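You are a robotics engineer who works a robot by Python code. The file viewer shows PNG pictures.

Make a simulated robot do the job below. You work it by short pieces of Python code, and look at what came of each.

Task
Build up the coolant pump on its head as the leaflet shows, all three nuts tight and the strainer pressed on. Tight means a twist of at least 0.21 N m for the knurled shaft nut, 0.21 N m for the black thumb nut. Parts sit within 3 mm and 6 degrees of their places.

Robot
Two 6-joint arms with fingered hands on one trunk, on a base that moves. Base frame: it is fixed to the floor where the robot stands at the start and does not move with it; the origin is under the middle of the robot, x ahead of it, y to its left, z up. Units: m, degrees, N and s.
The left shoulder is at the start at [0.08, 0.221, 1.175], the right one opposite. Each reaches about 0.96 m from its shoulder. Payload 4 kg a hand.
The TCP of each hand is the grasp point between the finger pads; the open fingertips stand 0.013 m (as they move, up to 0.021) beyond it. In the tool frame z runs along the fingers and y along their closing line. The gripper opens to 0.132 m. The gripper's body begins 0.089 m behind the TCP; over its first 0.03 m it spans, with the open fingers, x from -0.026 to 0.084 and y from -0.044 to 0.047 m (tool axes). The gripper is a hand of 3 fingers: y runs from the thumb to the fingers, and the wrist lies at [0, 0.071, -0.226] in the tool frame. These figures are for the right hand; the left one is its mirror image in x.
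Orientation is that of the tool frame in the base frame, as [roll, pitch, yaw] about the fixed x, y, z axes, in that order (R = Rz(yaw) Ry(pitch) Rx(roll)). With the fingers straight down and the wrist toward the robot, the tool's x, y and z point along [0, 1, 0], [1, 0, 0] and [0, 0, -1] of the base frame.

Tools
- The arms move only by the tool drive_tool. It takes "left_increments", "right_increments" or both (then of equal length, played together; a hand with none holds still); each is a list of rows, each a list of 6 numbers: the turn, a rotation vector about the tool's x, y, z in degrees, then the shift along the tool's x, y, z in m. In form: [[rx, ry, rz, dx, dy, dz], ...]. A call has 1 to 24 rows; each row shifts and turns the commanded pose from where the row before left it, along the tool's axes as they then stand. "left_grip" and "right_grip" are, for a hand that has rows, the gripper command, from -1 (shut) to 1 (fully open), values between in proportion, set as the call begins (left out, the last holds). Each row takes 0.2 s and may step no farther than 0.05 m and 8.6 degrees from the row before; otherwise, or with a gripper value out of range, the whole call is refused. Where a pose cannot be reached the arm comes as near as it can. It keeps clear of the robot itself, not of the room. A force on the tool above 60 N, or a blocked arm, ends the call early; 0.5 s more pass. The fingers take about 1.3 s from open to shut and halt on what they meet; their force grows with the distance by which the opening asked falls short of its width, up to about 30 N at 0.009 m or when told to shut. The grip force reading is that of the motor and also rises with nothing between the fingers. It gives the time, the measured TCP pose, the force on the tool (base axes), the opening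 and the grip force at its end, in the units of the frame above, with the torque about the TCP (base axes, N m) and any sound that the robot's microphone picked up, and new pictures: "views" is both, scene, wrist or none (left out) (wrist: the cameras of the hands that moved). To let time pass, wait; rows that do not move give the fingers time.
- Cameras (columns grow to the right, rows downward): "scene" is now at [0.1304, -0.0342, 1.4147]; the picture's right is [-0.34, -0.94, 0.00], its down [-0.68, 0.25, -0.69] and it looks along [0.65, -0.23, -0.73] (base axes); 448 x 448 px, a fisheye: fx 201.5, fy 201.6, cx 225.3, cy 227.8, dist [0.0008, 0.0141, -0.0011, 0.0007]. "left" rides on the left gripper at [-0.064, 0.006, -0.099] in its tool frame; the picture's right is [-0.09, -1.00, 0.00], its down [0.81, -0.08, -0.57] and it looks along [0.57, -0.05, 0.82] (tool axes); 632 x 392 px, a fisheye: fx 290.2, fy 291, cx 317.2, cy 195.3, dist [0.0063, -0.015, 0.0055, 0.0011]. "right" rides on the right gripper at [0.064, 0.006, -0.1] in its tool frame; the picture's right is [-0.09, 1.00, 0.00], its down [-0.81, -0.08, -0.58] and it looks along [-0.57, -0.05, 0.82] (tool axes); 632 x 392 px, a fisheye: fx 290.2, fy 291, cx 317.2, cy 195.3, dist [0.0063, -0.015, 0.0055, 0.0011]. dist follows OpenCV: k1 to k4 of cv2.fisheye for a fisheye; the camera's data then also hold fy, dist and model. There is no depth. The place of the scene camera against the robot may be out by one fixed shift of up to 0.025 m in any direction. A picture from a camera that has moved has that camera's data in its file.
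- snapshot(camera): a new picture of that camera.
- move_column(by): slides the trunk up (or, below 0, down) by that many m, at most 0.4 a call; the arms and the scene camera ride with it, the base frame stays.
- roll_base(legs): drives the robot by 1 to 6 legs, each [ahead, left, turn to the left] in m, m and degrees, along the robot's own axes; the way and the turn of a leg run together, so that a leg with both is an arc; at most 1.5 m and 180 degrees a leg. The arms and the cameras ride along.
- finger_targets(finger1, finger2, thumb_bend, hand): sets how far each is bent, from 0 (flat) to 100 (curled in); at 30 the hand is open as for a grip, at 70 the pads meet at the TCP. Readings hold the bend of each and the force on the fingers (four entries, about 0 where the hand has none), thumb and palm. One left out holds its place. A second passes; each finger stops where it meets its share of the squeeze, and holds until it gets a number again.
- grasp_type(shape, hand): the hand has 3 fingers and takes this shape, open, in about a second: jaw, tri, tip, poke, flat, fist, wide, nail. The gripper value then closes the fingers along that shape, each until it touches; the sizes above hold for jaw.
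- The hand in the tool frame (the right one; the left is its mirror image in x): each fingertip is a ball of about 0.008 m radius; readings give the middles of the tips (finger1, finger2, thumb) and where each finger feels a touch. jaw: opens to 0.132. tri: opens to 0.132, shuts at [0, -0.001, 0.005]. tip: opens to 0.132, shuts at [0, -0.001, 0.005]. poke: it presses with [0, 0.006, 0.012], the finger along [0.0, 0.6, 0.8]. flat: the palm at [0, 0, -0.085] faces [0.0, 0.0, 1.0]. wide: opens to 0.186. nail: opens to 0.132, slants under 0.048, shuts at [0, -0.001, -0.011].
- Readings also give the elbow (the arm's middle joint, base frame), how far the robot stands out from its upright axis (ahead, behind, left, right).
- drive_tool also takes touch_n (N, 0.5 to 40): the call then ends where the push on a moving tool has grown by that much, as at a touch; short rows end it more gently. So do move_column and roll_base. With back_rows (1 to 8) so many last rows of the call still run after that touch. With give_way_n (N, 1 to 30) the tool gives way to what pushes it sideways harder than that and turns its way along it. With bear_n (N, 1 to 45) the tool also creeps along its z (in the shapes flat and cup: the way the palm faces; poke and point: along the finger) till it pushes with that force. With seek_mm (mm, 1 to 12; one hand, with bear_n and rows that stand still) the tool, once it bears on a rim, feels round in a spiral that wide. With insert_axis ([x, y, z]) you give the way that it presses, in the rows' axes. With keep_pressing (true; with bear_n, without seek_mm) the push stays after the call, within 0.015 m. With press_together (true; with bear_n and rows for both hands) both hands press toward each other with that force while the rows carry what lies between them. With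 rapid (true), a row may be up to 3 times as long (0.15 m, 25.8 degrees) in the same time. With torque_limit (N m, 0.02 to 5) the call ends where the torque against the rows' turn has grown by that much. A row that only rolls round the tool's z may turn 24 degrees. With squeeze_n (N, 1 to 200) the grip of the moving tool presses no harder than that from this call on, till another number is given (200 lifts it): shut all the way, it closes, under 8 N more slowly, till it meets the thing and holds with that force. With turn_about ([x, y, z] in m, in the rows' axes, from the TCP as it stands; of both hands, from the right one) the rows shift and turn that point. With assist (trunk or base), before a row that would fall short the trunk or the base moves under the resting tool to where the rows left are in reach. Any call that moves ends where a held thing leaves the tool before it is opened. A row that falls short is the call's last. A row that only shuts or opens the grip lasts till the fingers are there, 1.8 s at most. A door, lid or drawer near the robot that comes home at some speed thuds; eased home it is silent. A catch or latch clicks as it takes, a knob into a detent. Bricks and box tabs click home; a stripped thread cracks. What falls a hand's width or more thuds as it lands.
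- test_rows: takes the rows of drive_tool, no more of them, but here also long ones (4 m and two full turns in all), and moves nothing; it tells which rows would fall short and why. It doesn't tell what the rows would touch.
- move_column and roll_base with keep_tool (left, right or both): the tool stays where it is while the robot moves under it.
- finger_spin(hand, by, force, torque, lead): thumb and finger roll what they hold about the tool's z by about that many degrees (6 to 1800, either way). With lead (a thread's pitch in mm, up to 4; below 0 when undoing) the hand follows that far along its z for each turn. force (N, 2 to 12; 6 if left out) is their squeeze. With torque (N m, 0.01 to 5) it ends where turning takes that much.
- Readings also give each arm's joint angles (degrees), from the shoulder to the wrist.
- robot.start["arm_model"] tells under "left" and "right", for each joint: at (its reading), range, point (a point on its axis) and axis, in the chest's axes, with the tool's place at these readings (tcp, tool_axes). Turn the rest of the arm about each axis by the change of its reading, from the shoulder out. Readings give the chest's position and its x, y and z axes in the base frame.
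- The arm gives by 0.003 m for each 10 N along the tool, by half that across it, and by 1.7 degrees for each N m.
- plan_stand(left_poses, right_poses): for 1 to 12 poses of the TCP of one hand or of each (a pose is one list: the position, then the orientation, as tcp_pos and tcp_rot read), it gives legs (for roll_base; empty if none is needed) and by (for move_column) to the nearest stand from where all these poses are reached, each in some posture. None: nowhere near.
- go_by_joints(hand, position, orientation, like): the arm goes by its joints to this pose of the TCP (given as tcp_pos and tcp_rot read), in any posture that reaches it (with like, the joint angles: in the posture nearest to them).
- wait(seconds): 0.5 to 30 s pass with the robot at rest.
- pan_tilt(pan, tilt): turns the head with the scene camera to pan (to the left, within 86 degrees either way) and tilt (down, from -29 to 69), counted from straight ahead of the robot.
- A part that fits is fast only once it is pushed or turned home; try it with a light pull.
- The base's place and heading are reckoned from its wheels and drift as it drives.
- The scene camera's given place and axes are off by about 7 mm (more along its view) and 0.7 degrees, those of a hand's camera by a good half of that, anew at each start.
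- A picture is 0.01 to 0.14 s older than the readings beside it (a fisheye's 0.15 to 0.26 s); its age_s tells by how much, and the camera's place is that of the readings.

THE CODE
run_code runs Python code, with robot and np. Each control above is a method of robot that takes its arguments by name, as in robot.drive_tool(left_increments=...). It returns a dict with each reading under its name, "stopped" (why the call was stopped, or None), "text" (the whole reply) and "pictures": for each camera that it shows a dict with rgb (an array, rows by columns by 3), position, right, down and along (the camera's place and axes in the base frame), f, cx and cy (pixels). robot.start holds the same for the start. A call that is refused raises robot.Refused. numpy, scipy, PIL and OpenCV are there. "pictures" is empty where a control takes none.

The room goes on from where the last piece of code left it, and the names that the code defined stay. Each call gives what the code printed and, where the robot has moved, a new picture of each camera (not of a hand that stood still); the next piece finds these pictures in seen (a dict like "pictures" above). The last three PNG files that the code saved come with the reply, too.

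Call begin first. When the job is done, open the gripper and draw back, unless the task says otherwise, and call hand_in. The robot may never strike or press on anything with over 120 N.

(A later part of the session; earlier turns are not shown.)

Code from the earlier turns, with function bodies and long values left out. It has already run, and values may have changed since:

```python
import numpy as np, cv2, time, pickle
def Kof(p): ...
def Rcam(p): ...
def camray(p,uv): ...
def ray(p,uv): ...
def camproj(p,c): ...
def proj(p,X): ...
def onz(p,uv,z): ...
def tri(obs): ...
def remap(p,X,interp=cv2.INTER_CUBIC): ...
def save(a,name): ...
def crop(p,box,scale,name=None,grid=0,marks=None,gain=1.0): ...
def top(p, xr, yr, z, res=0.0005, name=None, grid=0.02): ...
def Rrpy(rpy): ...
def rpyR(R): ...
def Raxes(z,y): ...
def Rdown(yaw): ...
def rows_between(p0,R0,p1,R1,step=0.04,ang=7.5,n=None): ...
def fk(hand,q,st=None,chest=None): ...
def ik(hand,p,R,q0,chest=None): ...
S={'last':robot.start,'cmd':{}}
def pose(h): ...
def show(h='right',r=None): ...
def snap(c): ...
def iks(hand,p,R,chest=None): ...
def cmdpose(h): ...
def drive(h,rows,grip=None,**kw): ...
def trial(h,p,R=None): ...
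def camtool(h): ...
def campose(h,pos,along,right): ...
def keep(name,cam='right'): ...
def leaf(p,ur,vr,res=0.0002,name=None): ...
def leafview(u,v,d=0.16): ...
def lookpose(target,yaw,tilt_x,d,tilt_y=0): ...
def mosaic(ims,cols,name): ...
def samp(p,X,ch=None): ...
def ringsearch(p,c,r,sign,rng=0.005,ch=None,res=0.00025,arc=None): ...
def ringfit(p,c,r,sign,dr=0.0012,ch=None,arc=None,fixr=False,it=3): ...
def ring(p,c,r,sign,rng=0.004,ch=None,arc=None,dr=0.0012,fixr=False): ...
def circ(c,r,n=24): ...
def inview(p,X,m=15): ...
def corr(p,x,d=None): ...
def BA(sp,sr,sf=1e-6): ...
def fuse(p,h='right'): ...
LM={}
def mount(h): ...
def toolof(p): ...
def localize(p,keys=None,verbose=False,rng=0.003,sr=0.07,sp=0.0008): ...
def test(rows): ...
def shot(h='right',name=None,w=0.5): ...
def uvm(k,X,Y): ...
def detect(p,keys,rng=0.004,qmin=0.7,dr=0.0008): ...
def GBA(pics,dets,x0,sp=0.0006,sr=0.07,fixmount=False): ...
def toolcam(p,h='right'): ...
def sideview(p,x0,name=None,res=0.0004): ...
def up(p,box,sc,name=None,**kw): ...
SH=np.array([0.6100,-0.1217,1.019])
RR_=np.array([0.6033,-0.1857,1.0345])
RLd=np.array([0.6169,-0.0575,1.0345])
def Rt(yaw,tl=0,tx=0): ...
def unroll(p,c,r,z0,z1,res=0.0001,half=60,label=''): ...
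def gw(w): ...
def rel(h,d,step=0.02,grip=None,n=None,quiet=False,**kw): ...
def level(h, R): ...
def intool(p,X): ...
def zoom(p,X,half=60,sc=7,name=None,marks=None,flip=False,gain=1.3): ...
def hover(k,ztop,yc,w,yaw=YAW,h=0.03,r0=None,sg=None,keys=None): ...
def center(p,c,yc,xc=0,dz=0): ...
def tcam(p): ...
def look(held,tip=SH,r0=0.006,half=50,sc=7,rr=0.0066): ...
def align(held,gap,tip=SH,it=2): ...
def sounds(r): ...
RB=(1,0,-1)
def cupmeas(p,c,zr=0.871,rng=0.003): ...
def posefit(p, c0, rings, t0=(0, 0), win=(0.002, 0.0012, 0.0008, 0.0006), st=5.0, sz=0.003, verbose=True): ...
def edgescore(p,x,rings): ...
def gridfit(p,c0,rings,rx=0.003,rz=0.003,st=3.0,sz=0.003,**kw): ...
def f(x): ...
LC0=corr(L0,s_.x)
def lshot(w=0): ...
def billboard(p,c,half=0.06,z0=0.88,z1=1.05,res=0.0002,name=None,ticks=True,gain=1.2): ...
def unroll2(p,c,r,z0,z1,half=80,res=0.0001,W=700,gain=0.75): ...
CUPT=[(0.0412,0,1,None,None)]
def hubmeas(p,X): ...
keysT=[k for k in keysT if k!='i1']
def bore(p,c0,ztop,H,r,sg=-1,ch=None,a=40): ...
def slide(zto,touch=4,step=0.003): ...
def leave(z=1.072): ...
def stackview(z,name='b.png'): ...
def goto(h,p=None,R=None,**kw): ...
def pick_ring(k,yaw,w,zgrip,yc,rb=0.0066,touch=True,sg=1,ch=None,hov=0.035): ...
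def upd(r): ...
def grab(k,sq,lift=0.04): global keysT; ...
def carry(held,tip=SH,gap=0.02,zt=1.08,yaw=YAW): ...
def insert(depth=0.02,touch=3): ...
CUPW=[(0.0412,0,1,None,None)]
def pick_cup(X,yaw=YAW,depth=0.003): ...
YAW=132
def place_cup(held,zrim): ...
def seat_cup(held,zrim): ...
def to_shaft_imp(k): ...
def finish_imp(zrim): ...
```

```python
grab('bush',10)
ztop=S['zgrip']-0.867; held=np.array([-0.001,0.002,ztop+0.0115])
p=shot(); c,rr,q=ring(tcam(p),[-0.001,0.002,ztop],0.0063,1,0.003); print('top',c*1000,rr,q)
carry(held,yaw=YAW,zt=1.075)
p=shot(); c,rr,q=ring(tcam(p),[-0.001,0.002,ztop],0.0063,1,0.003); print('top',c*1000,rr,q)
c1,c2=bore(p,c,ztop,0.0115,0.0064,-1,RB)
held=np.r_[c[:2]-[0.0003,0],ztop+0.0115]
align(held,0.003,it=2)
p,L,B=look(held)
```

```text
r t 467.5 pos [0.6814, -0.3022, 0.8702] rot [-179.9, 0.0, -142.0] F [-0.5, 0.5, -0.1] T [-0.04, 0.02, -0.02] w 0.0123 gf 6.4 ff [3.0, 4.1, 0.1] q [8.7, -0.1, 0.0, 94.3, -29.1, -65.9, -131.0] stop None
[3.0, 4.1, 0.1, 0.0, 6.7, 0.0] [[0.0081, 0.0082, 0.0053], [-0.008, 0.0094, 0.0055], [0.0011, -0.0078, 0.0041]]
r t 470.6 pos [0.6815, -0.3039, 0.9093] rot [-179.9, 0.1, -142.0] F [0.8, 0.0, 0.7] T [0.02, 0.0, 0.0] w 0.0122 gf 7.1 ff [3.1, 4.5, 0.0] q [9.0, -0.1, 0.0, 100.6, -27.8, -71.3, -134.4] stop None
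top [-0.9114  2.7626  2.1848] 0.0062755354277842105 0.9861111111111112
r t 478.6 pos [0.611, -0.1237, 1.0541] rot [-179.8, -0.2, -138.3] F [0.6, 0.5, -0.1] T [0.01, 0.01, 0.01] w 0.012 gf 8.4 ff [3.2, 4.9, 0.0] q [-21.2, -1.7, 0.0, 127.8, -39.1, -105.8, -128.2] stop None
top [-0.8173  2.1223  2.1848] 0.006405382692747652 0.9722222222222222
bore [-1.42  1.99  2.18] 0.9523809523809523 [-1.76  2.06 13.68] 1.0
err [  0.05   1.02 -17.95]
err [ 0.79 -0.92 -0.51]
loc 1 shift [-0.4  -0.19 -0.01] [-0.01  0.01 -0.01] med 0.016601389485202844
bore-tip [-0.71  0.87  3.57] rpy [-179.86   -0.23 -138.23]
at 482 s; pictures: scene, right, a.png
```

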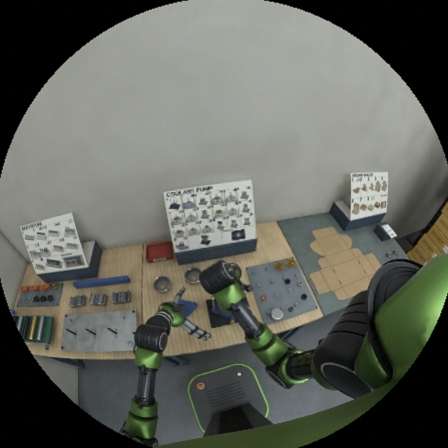

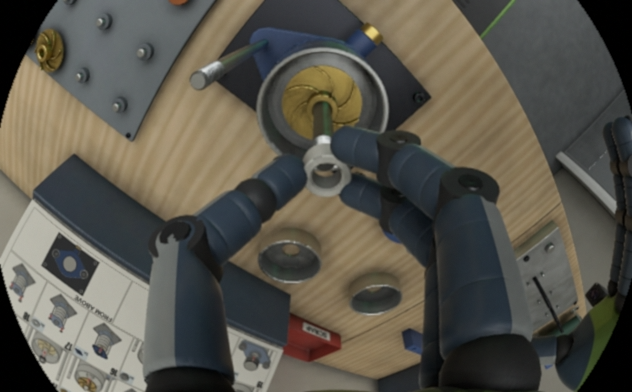

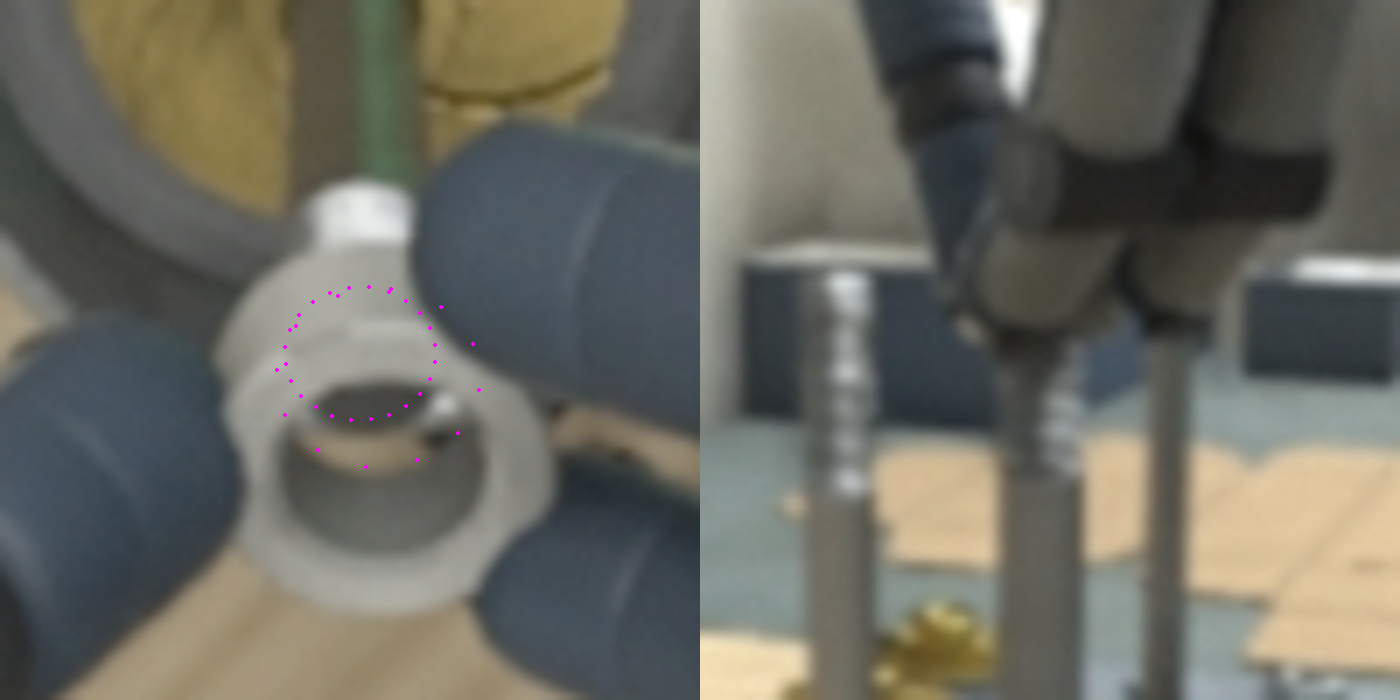

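```python
def finish_spacer(zseat,held):
    r=insert(0.018)
    if r['stopped']: return False
    r=slide(zseat+held[2]+0.008)
    if r['stopped']: return False
    r=slide(zseat+held[2]-0.004,touch=3,step=0.001)
    p=shot(); P,R=toolof(p); print('bottom at',P+R@held,S['last'].get('right_mean force'))
    zoom(p,[SH[0],SH[1],zseat+0.01],80,4,'a.png')
    drive('right',[[0]*6]*2,gw(0.026)); leave(); stackview(zseat+0.006); return True
print(finish_spacer(0.9465,held))
```

```text
r t 486.1 pos [0.6111, -0.1249, 1.018] rot [-179.9, -0.2, -138.3] F [-0.6, -0.4, -1.3] T [-0.01, 0.0, 0.01] w 0.0114 gf 6.6 ff [3.3, 4.8, 0.1] q [-21.3, -4.3, 0.0, 123.8, -38.1, -100.6, -123.9] stop None
r t 490.1 pos [0.6101, -0.1238, 0.9688] rot [-179.9, -0.2, -138.3] F [0.0, 0.2, -0.4] T [0.03, 0.04, 0.0] w 0.0118 gf 7.2 ff [3.5, 4.7, 0.0] q [-21.2, -6.9, 0.0, 117.8, -37.4, -93.8, -118.6] stop None
r t 492.6 pos [0.6104, -0.1235, 0.9615] rot [-179.9, -0.2, -138.3] F [0.0, 0.0, 0.3] T [0.01, 0.01, 0.0] w 0.0118 gf 9.0 ff [3.8, 5.8, 0.0] q [-21.3, -7.1, 0.0, 116.8, -37.4, -92.9, -117.9] stop stopped in row 10 (right hand): the force on the tool changed by as much as was asked; the commanded pose now lies on the row's line, as far along as the tool got
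bottom at [ 0.6101 -0.1213  0.9477] [0.24, 0.14, 0.83]
True
at 497 s; pictures: scene, right, a.png, b.png
```

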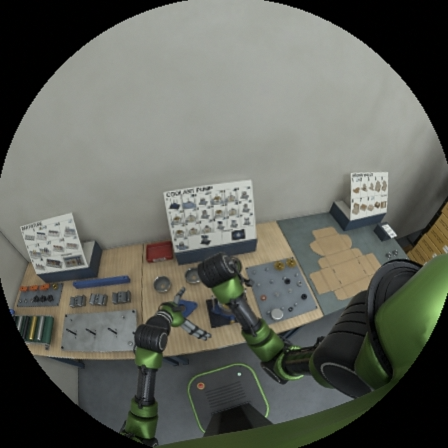

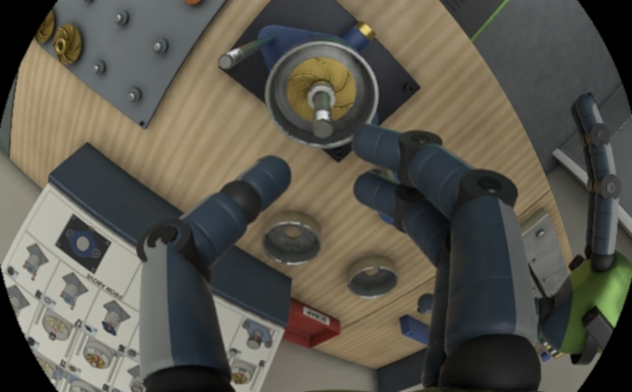

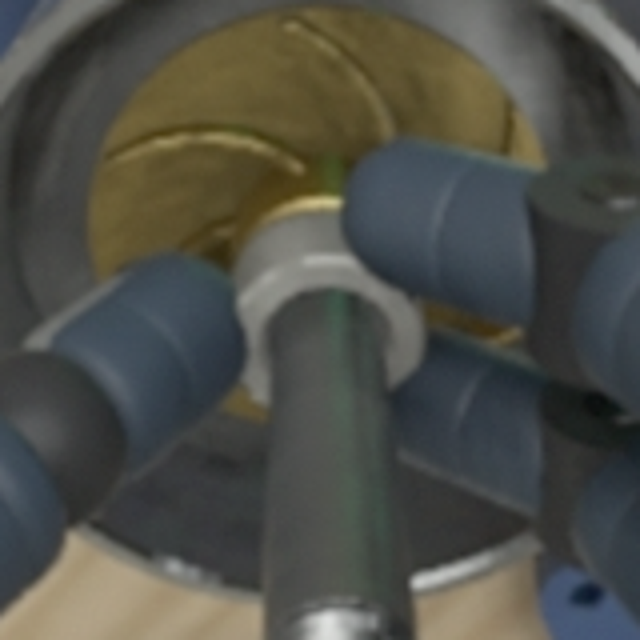

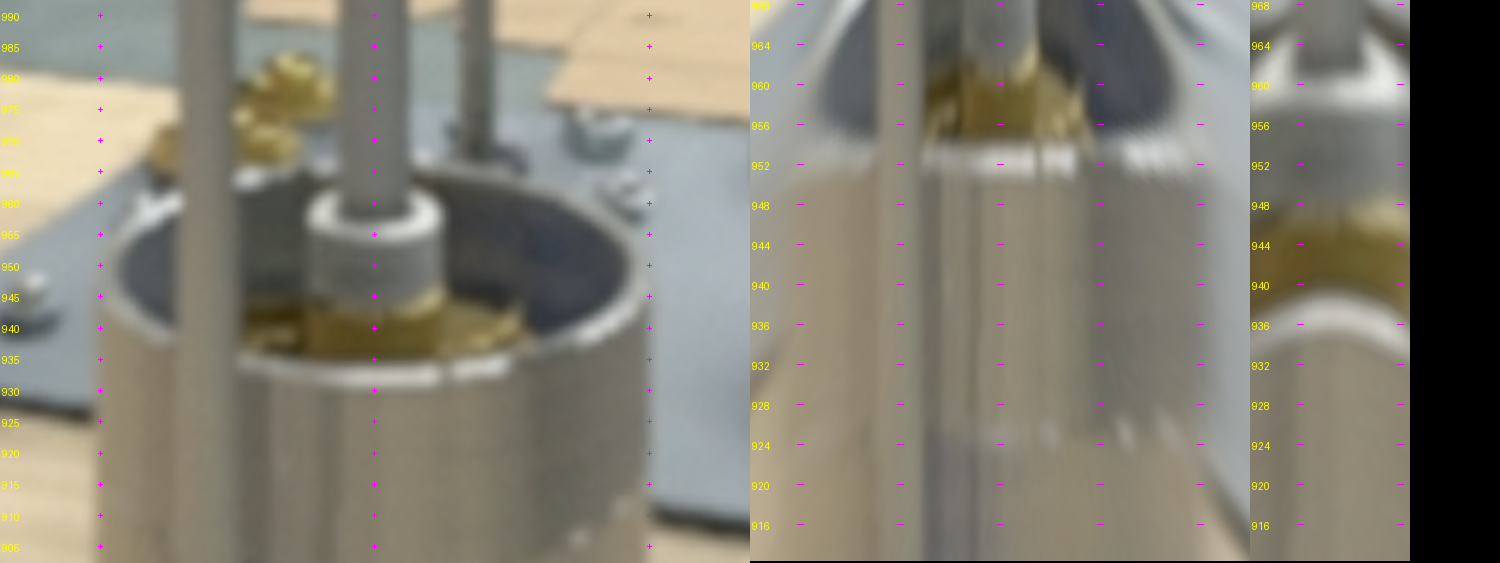

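```python
p=localize(shot(),keysT,rng=0.002,verbose=True)
for k,src in [('pb','bush'),('pi1','i1'),('pi2','i2')]:
    X=LM[src][0].copy(); X[2]=0.8613
    c,rr,q=ring(p,X,0.0044,-1,0.002); print(k,(c-X)*1000,rr,q)
    LM[k]=(X,0.0044,-1,None)
def jrows(h,qs,nper=None):
    rows=[]; q0=np.array(S['last'][h+'_joint angles'],float)
    for q1 in qs:
        q1=np.array(q1,float); n=nper or max(1,int(np.ceil(np.abs(q1-q0).max()/4)))
        for i in range(n):
            a,Ra,_=fk(h,q0+(q1-q0)*i/n); b,Rb,_=fk(h,q0+(q1-q0)*(i+1)/n)
            rows+=rows_between(a,Ra,b,Rb,0.045,8)
        q0=q1
    return rows
def jmove(h,qs):
    rows=jrows(h,qs)
    for i in range(0,len(rows),24):
        t=robot.test_rows(**{h+'_increments':rows[i:i+24]})
        if 'every row is in reach' not in t['text']: raise RuntimeError(t['text'])
        r=drive(h,rows[i:i+24])
        if r['stopped']: raise RuntimeError(r['stopped'])
    show(h)
QL=np.array(S['last']['left_joint angles']); PLw,RLw=pose('left'); print(QL)
qa=QL+[8,6,0,0,0,0,0]; qb=QL+[55,12,0,0,0,0,0]
print(fk('left',qa)[0],fk('left',qb)[0])
```

```text
loc 2 shift [ 0.2   0.19 -0.31] [ 0.02 -0.   -0.01] med 0.08840289314883876
pb [ 0.481  -0.3162  0.    ] 0.004376099526682314 0.9861111111111112
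pi1 [ 0.1965 -0.0266  0.    ] 0.004208884796877819 0.7916666666666666
pi2 [ 0.0513 -0.2339  0.    ] 0.0040445817056977565 0.7361111111111112
[ -24.8  -22.     0.   128.4    4.4  -47.3 -131.6]
[0.6489 0.048  1.068 ] [0.7076 0.4208 1.1159]
at 498 s; pictures: scene
```

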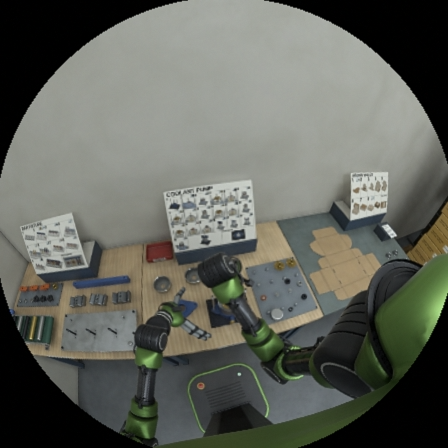

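```python
for k in ['pb','pi1','pi2']:
    X=LM[k][0]; c,rr,q=ring(p,X,0.0044,-1,0.002); LM[k]=(c,0.0043,-1,None); keysT.append(k)
jmove('left',[qa,QL+[65,10,0,0,0,0,0]])
goto('right',[0.74,-0.06,1.07],Rt(140),step=0.03,grip=gw(0.112))
goto('right',[0.80,0.10,1.0],Rt(150),step=0.03)
r=upd(robot.move_column(by=-0.075,keep_tool='both')); print(r['stopped'],r['chest position']); show(); show('left')
xt=pick_cup([0.825,0.150],yaw=150)
```

```text
l t 502.5 pos [0.6614, 0.4883, 1.0991] rot [-161.9, -47.8, -28.1] F [0.0, -0.7, -0.5] T [-0.03, -0.03, -0.02] w 0.1835 gf 0.0 ff [0.0, 0.0, 0.0] q [40.3, -12.2, 0.0, 128.7, 4.4, -47.3, -131.7] stop None
r t 504.3 pos [0.7391, -0.0588, 1.0694] rot [-179.9, -0.2, -129.8] F [0.1, -1.0, 0.4] T [0.0, 0.0, -0.02] w 0.1107 gf 0.1 ff [0.0, 0.1, 0.0] q [-22.4, 18.2, 0.0, 105.1, -35.6, -99.9, -131.3] stop None
r t 507.1 pos [0.8002, 0.0992, 1.0006] rot [179.8, 0.1, -120.0] F [-0.1, 0.3, -0.3] T [0.01, 0.01, 0.01] w 0.1107 gf 0.1 ff [0.0, 0.1, 0.0] q [-33.7, 32.8, 0.0, 69.9, -35.4, -83.8, -117.9] stop None
None [0.1815, 0.0316, 1.412]
r t 508.9 pos [0.8003, 0.0986, 1.001] rot [179.8, 0.1, -120.0] F [-0.5, 1.0, 0.2] T [-0.01, -0.02, 0.0] w 0.1107 gf 0.1 ff [0.0, 0.0, 0.0] q [-33.7, 35.3, 0.0, 77.9, -35.2, -92.4, -124.0] stop None
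l t 508.9 pos [0.6602, 0.4881, 1.0978] rot [-162.0, -47.8, -27.9] F [0.5, 0.2, -0.2] T [0.01, 0.01, 0.02] w 0.1835 gf 0.2 ff [0.0, 0.1, 0.0] q [40.4, -6.5, 0.0, 137.0, 3.9, -61.4, -130.5] stop None
fit [826.08 150.39 869.67] tilt [-0.16  0.01] n [74] med px 0.13
fit [825.59 150.62 869.35] tilt [ 0.07 -0.05] n [69] med px 0.16
  tool [-1.3  -0.57 24.46]
fit [825.83 150.69 869.55] tilt [ 0.02 -0.13] n [77] med px 0.2
  tool [ 1.06  0.35 11.92]
fit [-0.47  1.4  -0.94] tilt [ 0.12 -0.39] n [81] med px 0.22
r t 515.7 pos [0.8274, 0.151, 0.8685] rot [-179.7, 0.0, -120.0] F [-1.0, 0.0, -0.6] T [0.0, 0.01, -0.01] w 0.1107 gf 0.0 ff [0.0, 0.0, 0.0] q [-36.4, 44.8, 0.0, 38.9, -39.2, -70.1, -103.8] stop None
at 516 s; pictures: scene, right, left, a.png
```

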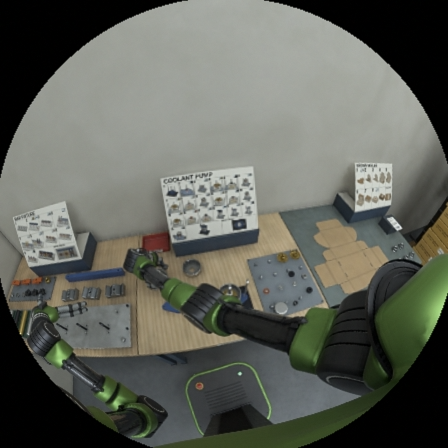

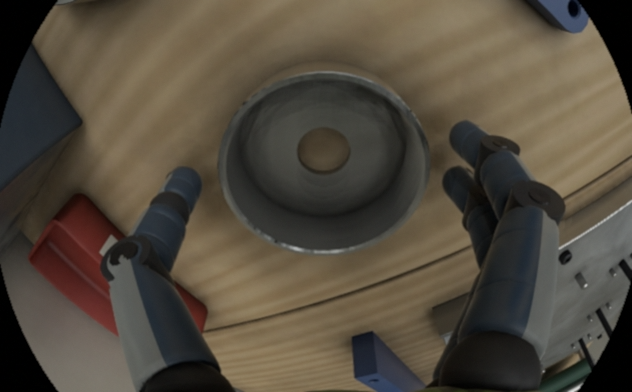

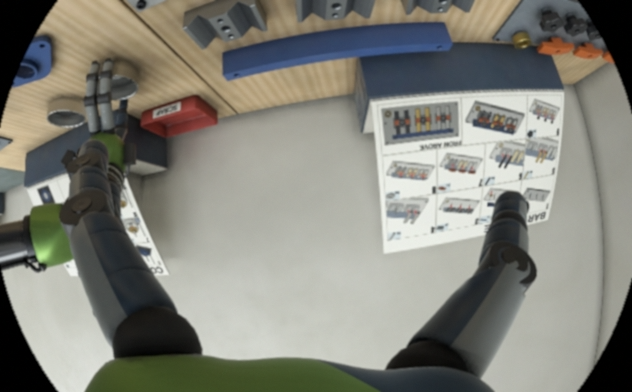

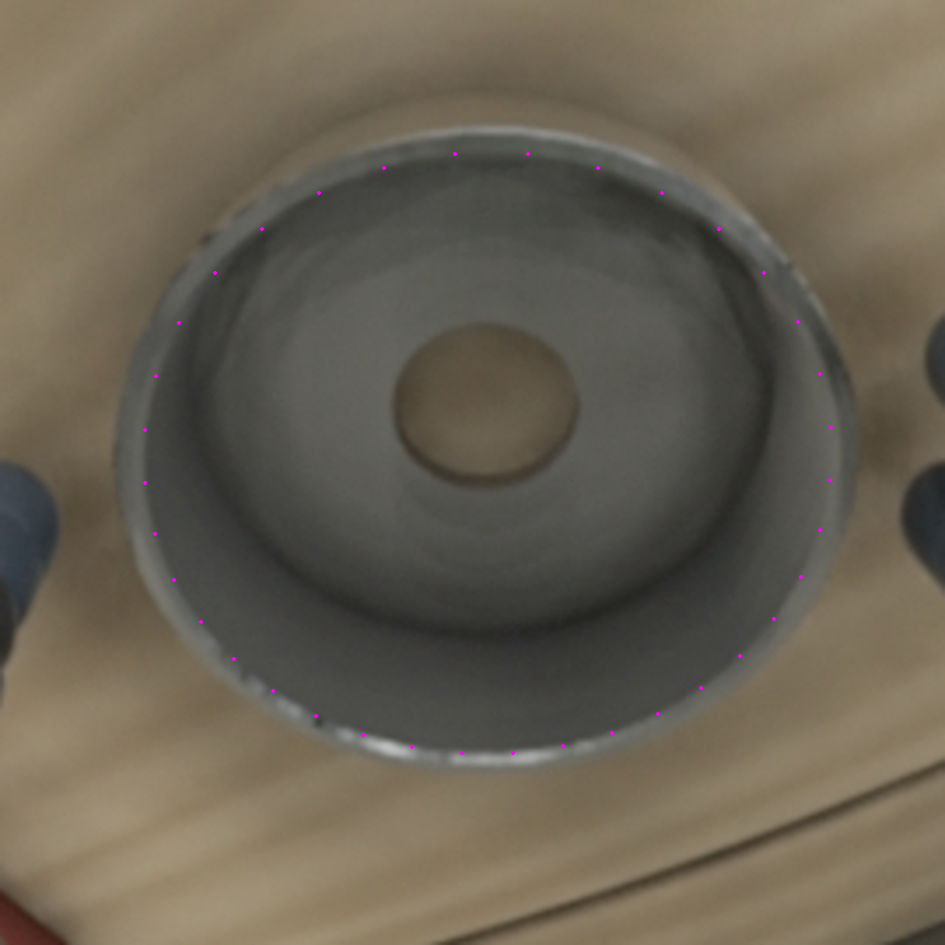

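```python
grab('cupC',20,0.05)
p=shot(); x,M=gridfit(tcam(p),xt[:3],CUPT); held=x[:3].copy()
goto('right',[0.77,0.08,0.99],Rt(145),step=0.02)
r=upd(robot.move_column(by=1.484-S['last']['chest position'][2],keep_tool='both')); print(r['stopped'],r['chest position'])
goto('right',[0.74,-0.05,1.082],Rt(YAW),step=0.02)
goto('right',[0.66,-0.122,1.082],Rt(YAW),step=0.02)
def left_back():
    jmove('left',[qa]); goto('left',PLw+[0,0.01,0.005],RLw,step=0.02,quiet=True); goto('left',PLw,RLw)
left_back()
L=shot('left'); crop(L,(230,30,400,240),5,'a.png',grid=10,marks=proj(L,np.r_[[SH,RR_,RLd],circ([SH[0],SH[1],0.9523],0.0412)]))
print(L['position'],LC0['position'])
```

```text
r t 518.4 pos [0.8241, 0.1507, 0.8686] rot [-179.8, 0.0, -120.0] F [1.0, 0.9, -0.1] T [0.06, 0.03, 0.02] w 0.0791 gf 19.9 ff [10.3, 10.0, 0.0] q [-36.5, 44.5, 0.0, 39.4, -39.1, -70.3, -103.9] stop None
[10.3, 10.0, 0.0, 0.0, 20.6, 0.0] [[0.0097, 0.043, 0.0056], [-0.0112, 0.0434, 0.0049], [-0.0004, -0.0428, 0.0045]]
r t 522.2 pos [0.8266, 0.1503, 0.9183] rot [-179.7, 0.0, -120.0] F [-0.1, -0.4, -3.2] T [-0.02, -0.03, -0.01] w 0.0792 gf 19.8 ff [10.3, 10.3, 0.0] q [-36.4, 42.9, 0.0, 50.8, -37.4, -77.9, -110.2] stop None
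fit [-1.48  1.52 -0.76] tilt [0.1  0.05] n [80] med px 0.11
r t 524.5 pos [0.77, 0.0806, 0.9907] rot [180.0, 0.1, -124.9] F [0.0, 0.9, -3.6] T [0.01, -0.02, -0.01] w 0.0792 gf 19.8 ff [10.4, 10.3, 0.0] q [-34.4, 30.0, 0.0, 85.4, -37.6, -97.1, -121.2] stop None
None [0.181, 0.032, 1.4835]
r t 528.5 pos [0.7402, -0.05, 1.0829] rot [180.0, 0.4, -137.7] F [0.3, -0.7, -3.7] T [0.02, 0.01, 0.01] w 0.0791 gf 20.1 ff [10.5, 10.0, 0.1] q [-23.7, 20.8, 0.0, 104.1, -39.2, -105.6, -125.7] stop None
r t 530.8 pos [0.659, -0.1213, 1.0841] rot [-179.7, -0.3, -138.1] F [0.2, -0.8, -3.6] T [-0.02, 0.01, 0.01] w 0.0791 gf 20.1 ff [10.4, 10.1, 0.0] q [-18.9, 7.5, 0.0, 123.2, -39.0, -108.1, -132.7] stop None
l t 534.3 pos [0.6525, 0.047, 1.0652] rot [-167.7, -46.5, -80.8] F [-0.2, 0.8, 0.5] T [0.02, 0.01, 0.01] w 0.1835 gf 0.0 ff [0.1, 0.1, 0.1] q [-16.8, -15.8, 0.0, 128.3, 4.4, -47.3, -131.5] stop None
l t 536.6 pos [0.5769, 0.0151, 1.0237] rot [-175.5, -43.6, -83.3] F [0.0, -0.3, -0.3] T [0.0, 0.0, -0.04] w 0.1835 gf 0.0 ff [0.0, 0.1, 0.0] q [-24.4, -22.0, 0.0, 128.8, 5.1, -48.0, -132.0] stop None
[0.5518 0.1346 1.0537] [0.551  0.1342 1.0527]
at 537 s; pictures: scene, right, left, a.png
```

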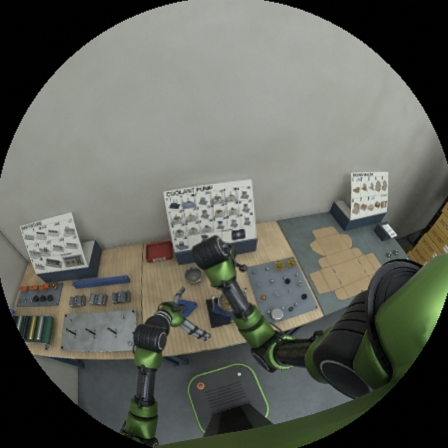

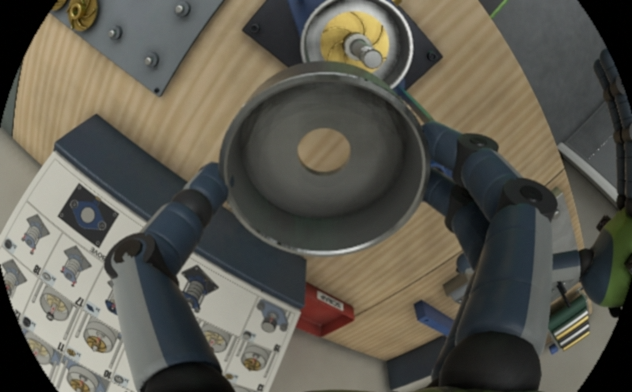

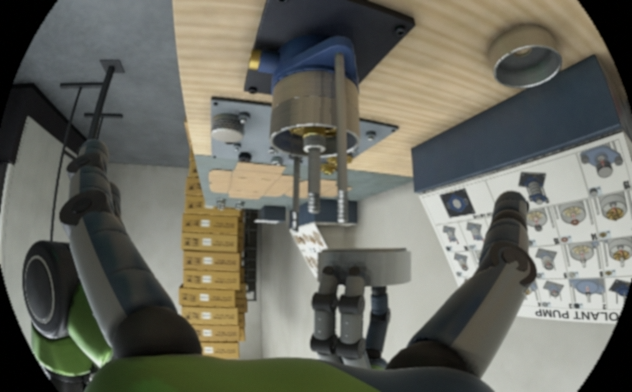

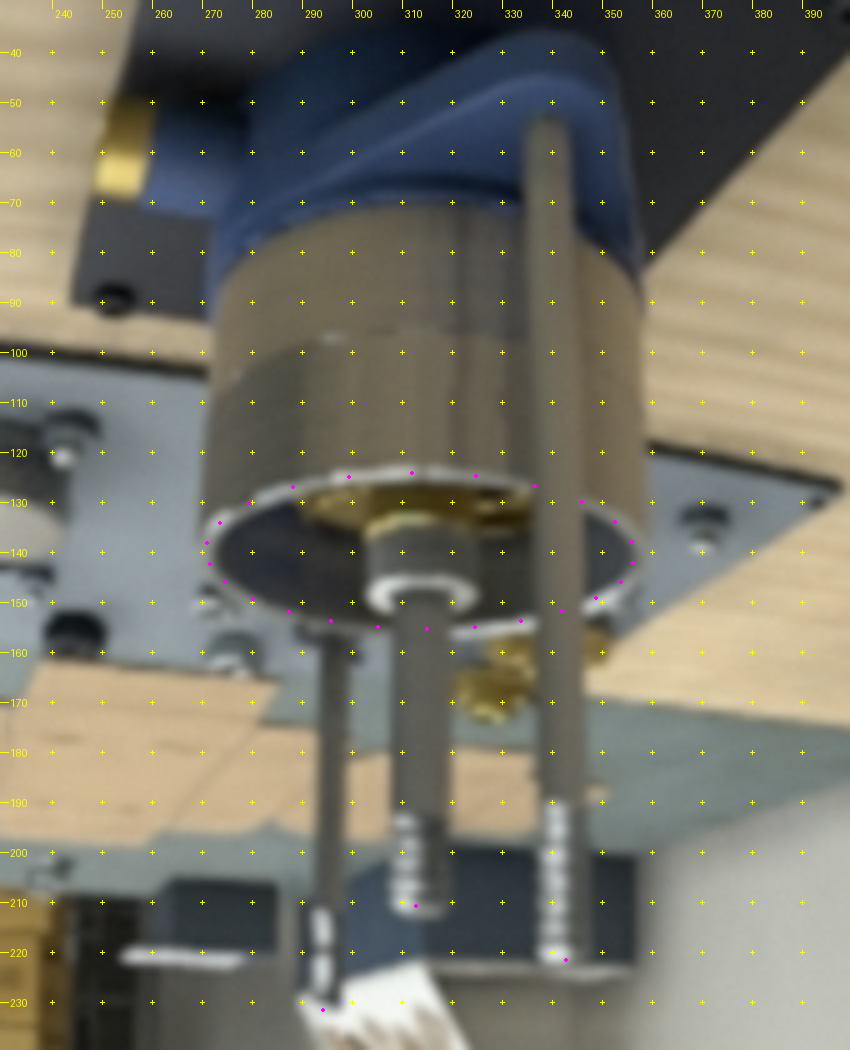

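```python
held=place_cup(held,0.9795)
```

```text
r t 540.7 pos [0.6115, -0.1225, 1.0785] rot [180.0, 0.0, -138.1] F [0.2, -0.6, -3.3] T [-0.01, -0.03, -0.02] w 0.0791 gf 20.1 ff [10.4, 10.2, 0.0] q [-21.3, 0.8, 0.0, 130.4, -39.8, -109.8, -131.4] stop None
fit [-1.04  1.32 -0.56] tilt [-0.49 -0.85] n [81] med px 0.21
err [ -0.86  -0.3  -19.64]
err [-0.49  0.24  1.59]
r t 548.1 pos [0.61, -0.1219, 0.9912] rot [179.9, -0.1, -138.1] F [0.2, 0.5, -3.3] T [0.0, 0.03, 0.01] w 0.0791 gf 20.3 ff [10.6, 10.0, 0.1] q [-21.4, -5.7, 0.0, 121.1, -37.4, -97.5, -121.2] stop None
fit [-1.25  1.38 -0.25] tilt [-0.34 -1.07] n [73] med px 0.25
e [ 0.05 -1.31 27.43]
fit [-1.18  1.43 -0.39] tilt [-0.11 -1.01] n [72] med px 0.21
e [-0.35  0.88 28.81]
final [ -0.12   0.61 -31.55] [ 179.845     0.0104 -138.15  ]
at 551 s; pictures: scene, right, a.png
```

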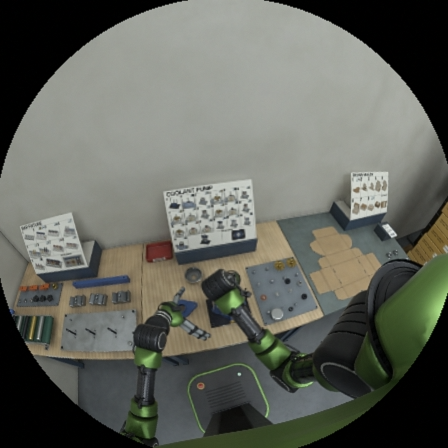

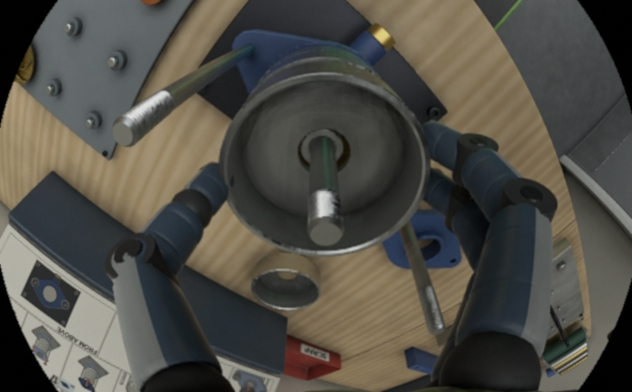

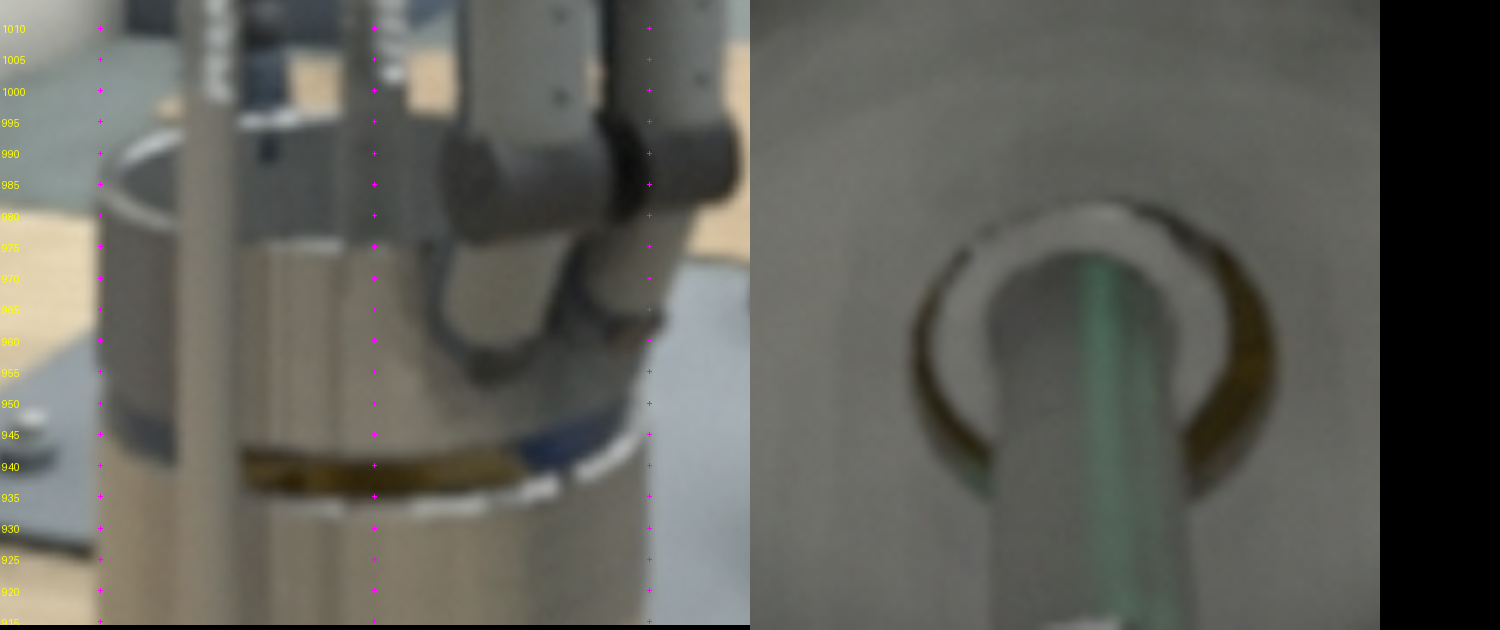

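```python
rel('right',[0.0004,-0.0004,0],quiet=True)
seat_cup(held,0.9795)
```

```text
r t 554.5 pos [0.6114, -0.1237, 0.9793] rot [180.0, 0.0, -138.1] F [-0.9, -0.6, -2.2] T [0.01, -0.01, -0.03] w 0.079 gf 20.1 ff [10.9, 10.0, 0.0] q [-21.3, -6.2, 0.0, 119.6, -37.3, -95.7, -120.0] stop stopped in row 14 (right hand): the force on the tool changed by as much as was asked; the commanded pose now lies on the row's line, as far along as the tool got
fit [-1.21  1.55 -0.44] tilt [ 0.23 -1.08] n [73] med px 0.23
rim [ 0.6105 -0.1217  0.9799] [-0.56, -0.35, -2.59]
at 555 s; pictures: scene, right, a.png
```

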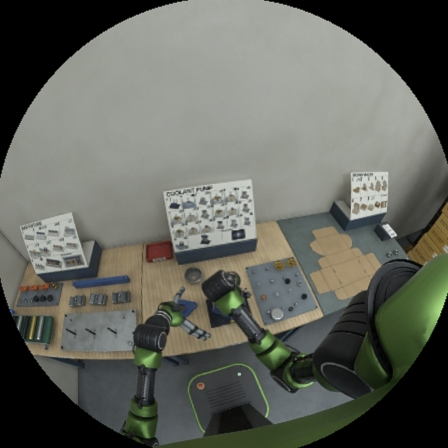

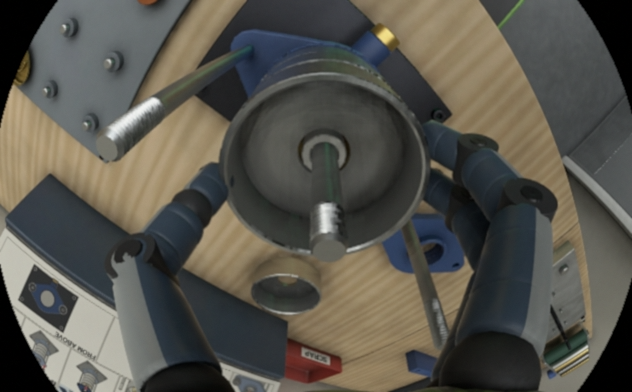

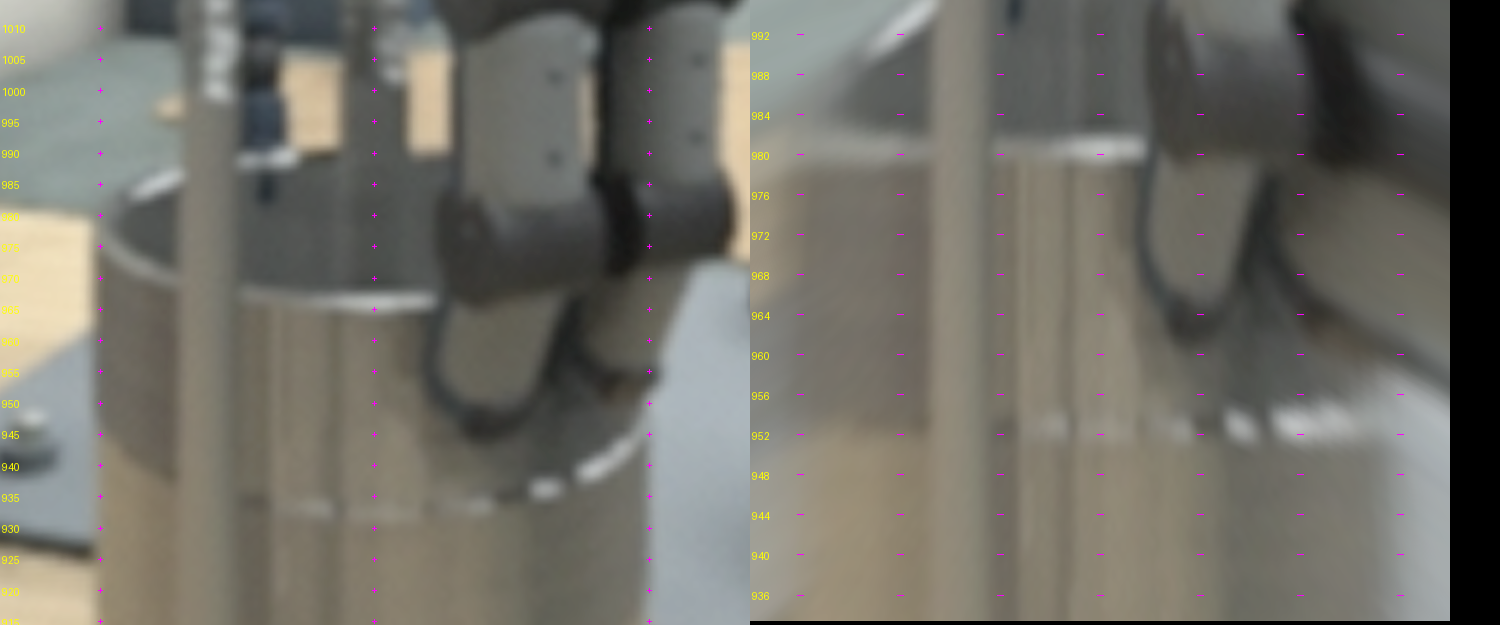

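```python
drive('right',[[0]*6]*2,gw(0.098)); leave(); p,L=stackview(0.9795)
x,M=gridfit(p,[SH[0],SH[1],0.980],CUPW,rx=0.002,rz=0.002)
p,c=pick_ring('i3',128,0.069,0.8645,0.0005,rb=0.0065,touch=False)
```

```text
fit [ 610.32 -121.99  982.6 ] tilt [-1.82  1.47] n [85] med px 0.16
ring [ 0.7415 -0.4475  0.8707] 0.00651 0.78 tool [ 0.32  1.93 35.65]
ring [ 0.7414 -0.4475  0.8707] 0.00641 0.72 tool [-0.11  1.72 10.35]
tool [ 0.84 -0.16  2.59]
r t 571.2 pos [0.7413, -0.4488, 0.8658] rot [179.9, -0.2, -142.1] F [-0.1, 0.3, 0.0] T [-0.01, 0.02, 0.04] w 0.068 gf 0.0 ff [0.0, 0.0, 0.1] q [25.1, 15.9, 0.0, 73.7, -21.3, -54.9, -145.7] stop None
at [ 0.7415 -0.4488  0.8644] tool [-0.71  1.15 -6.34] None
at 572 s; pictures: scene, right, b.png, a.png
```

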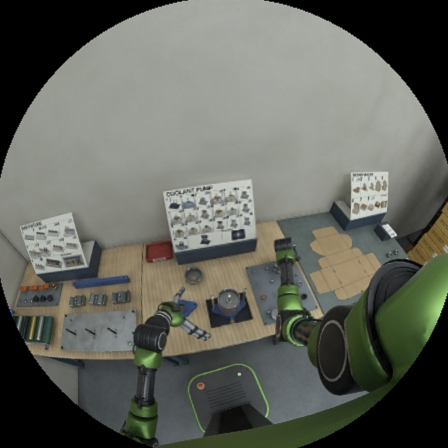

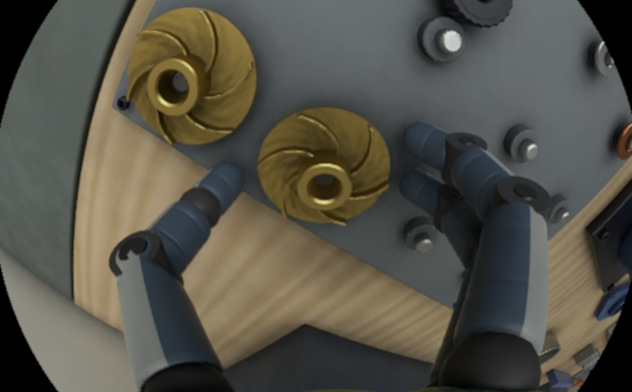

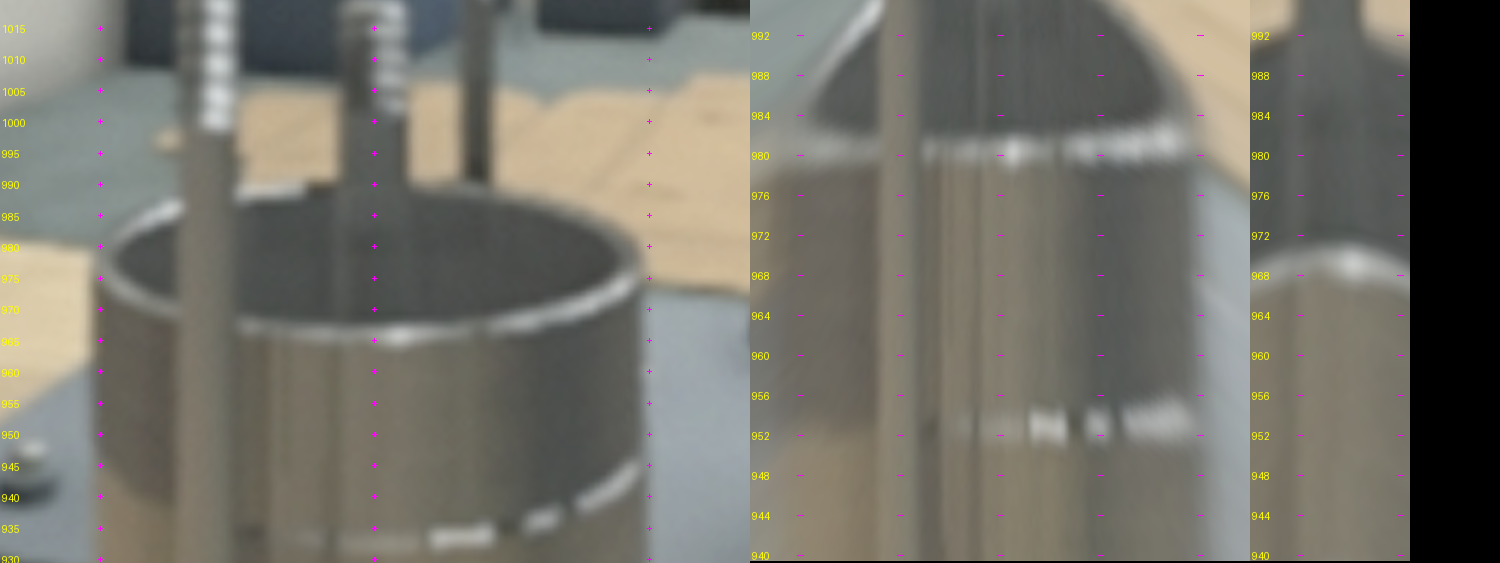

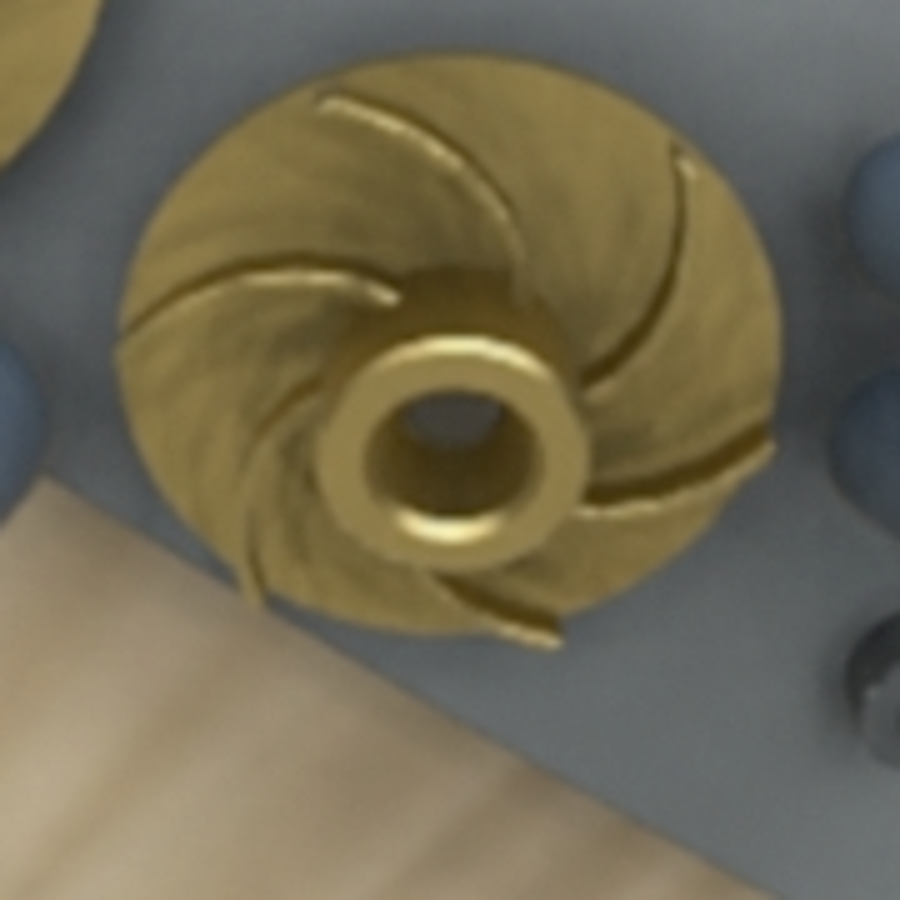

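```python
held=to_shaft_imp('i3')
```

```text
r t 573.2 pos [0.7413, -0.4488, 0.8655] rot [179.8, -0.2, -142.1] F [0.8, 0.5, 0.0] T [0.02, 0.01, -0.03] w 0.0506 gf 11.7 ff [5.2, 6.0, 0.0] q [25.1, 15.9, 0.0, 73.7, -21.3, -54.9, -145.7] stop None
[5.2, 6.0, 0.0, 0.0, 11.2, 0.0] [[0.009, 0.0276, 0.0046], [-0.0094, 0.0282, 0.0055], [0.0017, -0.0272, 0.0041]]
r t 576.5 pos [0.7411, -0.4479, 0.9054] rot [179.8, -0.2, -142.1] F [1.2, 0.4, -1.1] T [-0.01, -0.01, -0.01] w 0.0506 gf 12.0 ff [5.6, 6.6, 0.0] q [25.1, 15.5, 0.0, 81.0, -19.8, -61.3, -148.5] stop None
r t 585.8 pos [0.6112, -0.1255, 1.0487] rot [-179.8, -0.2, -137.9] F [0.3, -0.2, -1.3] T [0.0, 0.02, 0.01] w 0.0504 gf 11.7 ff [6.1, 7.0, 0.0] q [-21.0, -1.7, 0.0, 127.4, -38.9, -105.2, -128.2] stop None
top [-0.7533  0.8714 -6.098 ] 0.006569241710269321 0.8055555555555556
bore [-2.71 -1.41 -6.1 ] 0.7058823529411765 [-2.16  1.74  9.9 ] 0.8823529411764706
err [ -3.42   2.59 -16.75]
err [ 1.59 -0.37  0.75]
loc 2 shift [-0.07  0.06 -0.08] [ 0.01  0.   -0.01] med 0.06407290968103041
bore-tip [ 0.56 -0.55  2.76] rpy [-179.84   -0.36 -138.03]
at 590 s; pictures: scene, right, a.png
```

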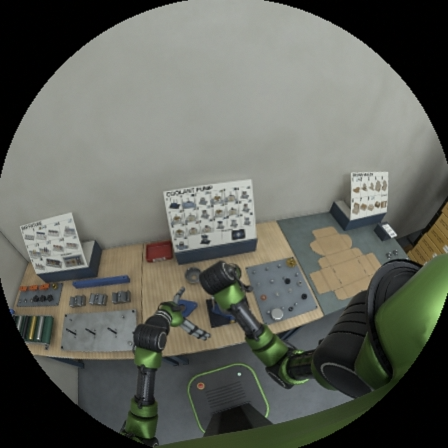

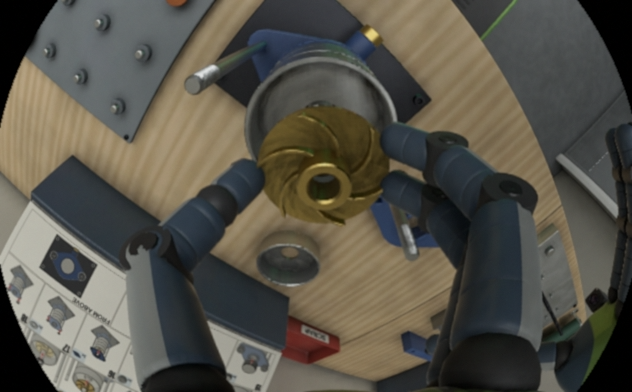

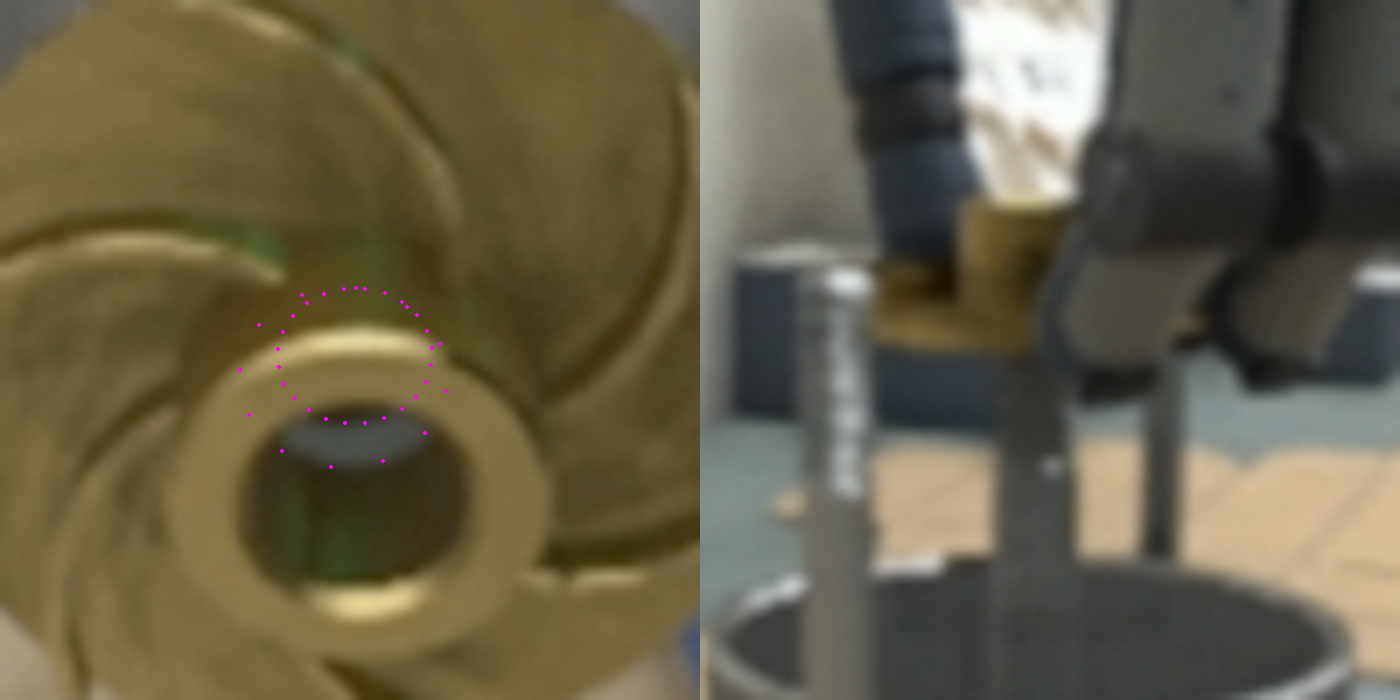

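```python
print(finish_imp(0.980))
```

```text
r t 594.1 pos [0.6086, -0.1237, 1.0116] rot [-179.8, -0.4, -138.0] F [0.2, -0.2, -0.9] T [0.0, 0.01, 0.02] w 0.0497 gf 11.9 ff [6.5, 6.3, 0.1] q [-21.5, -4.6, 0.0, 123.7, -38.2, -100.5, -123.8] stop None
r t 595.5 pos [0.6099, -0.1242, 0.9988] rot [-179.8, -0.4, -138.0] F [-0.3, 0.3, -1.9] T [0.01, -0.01, 0.03] w 0.0497 gf 12.2 ff [6.6, 6.2, 0.0] q [-21.6, -5.4, 0.0, 121.9, -38.0, -98.5, -122.1] stop None
True
at 600 s; pictures: scene, right, a.png, b.png
```

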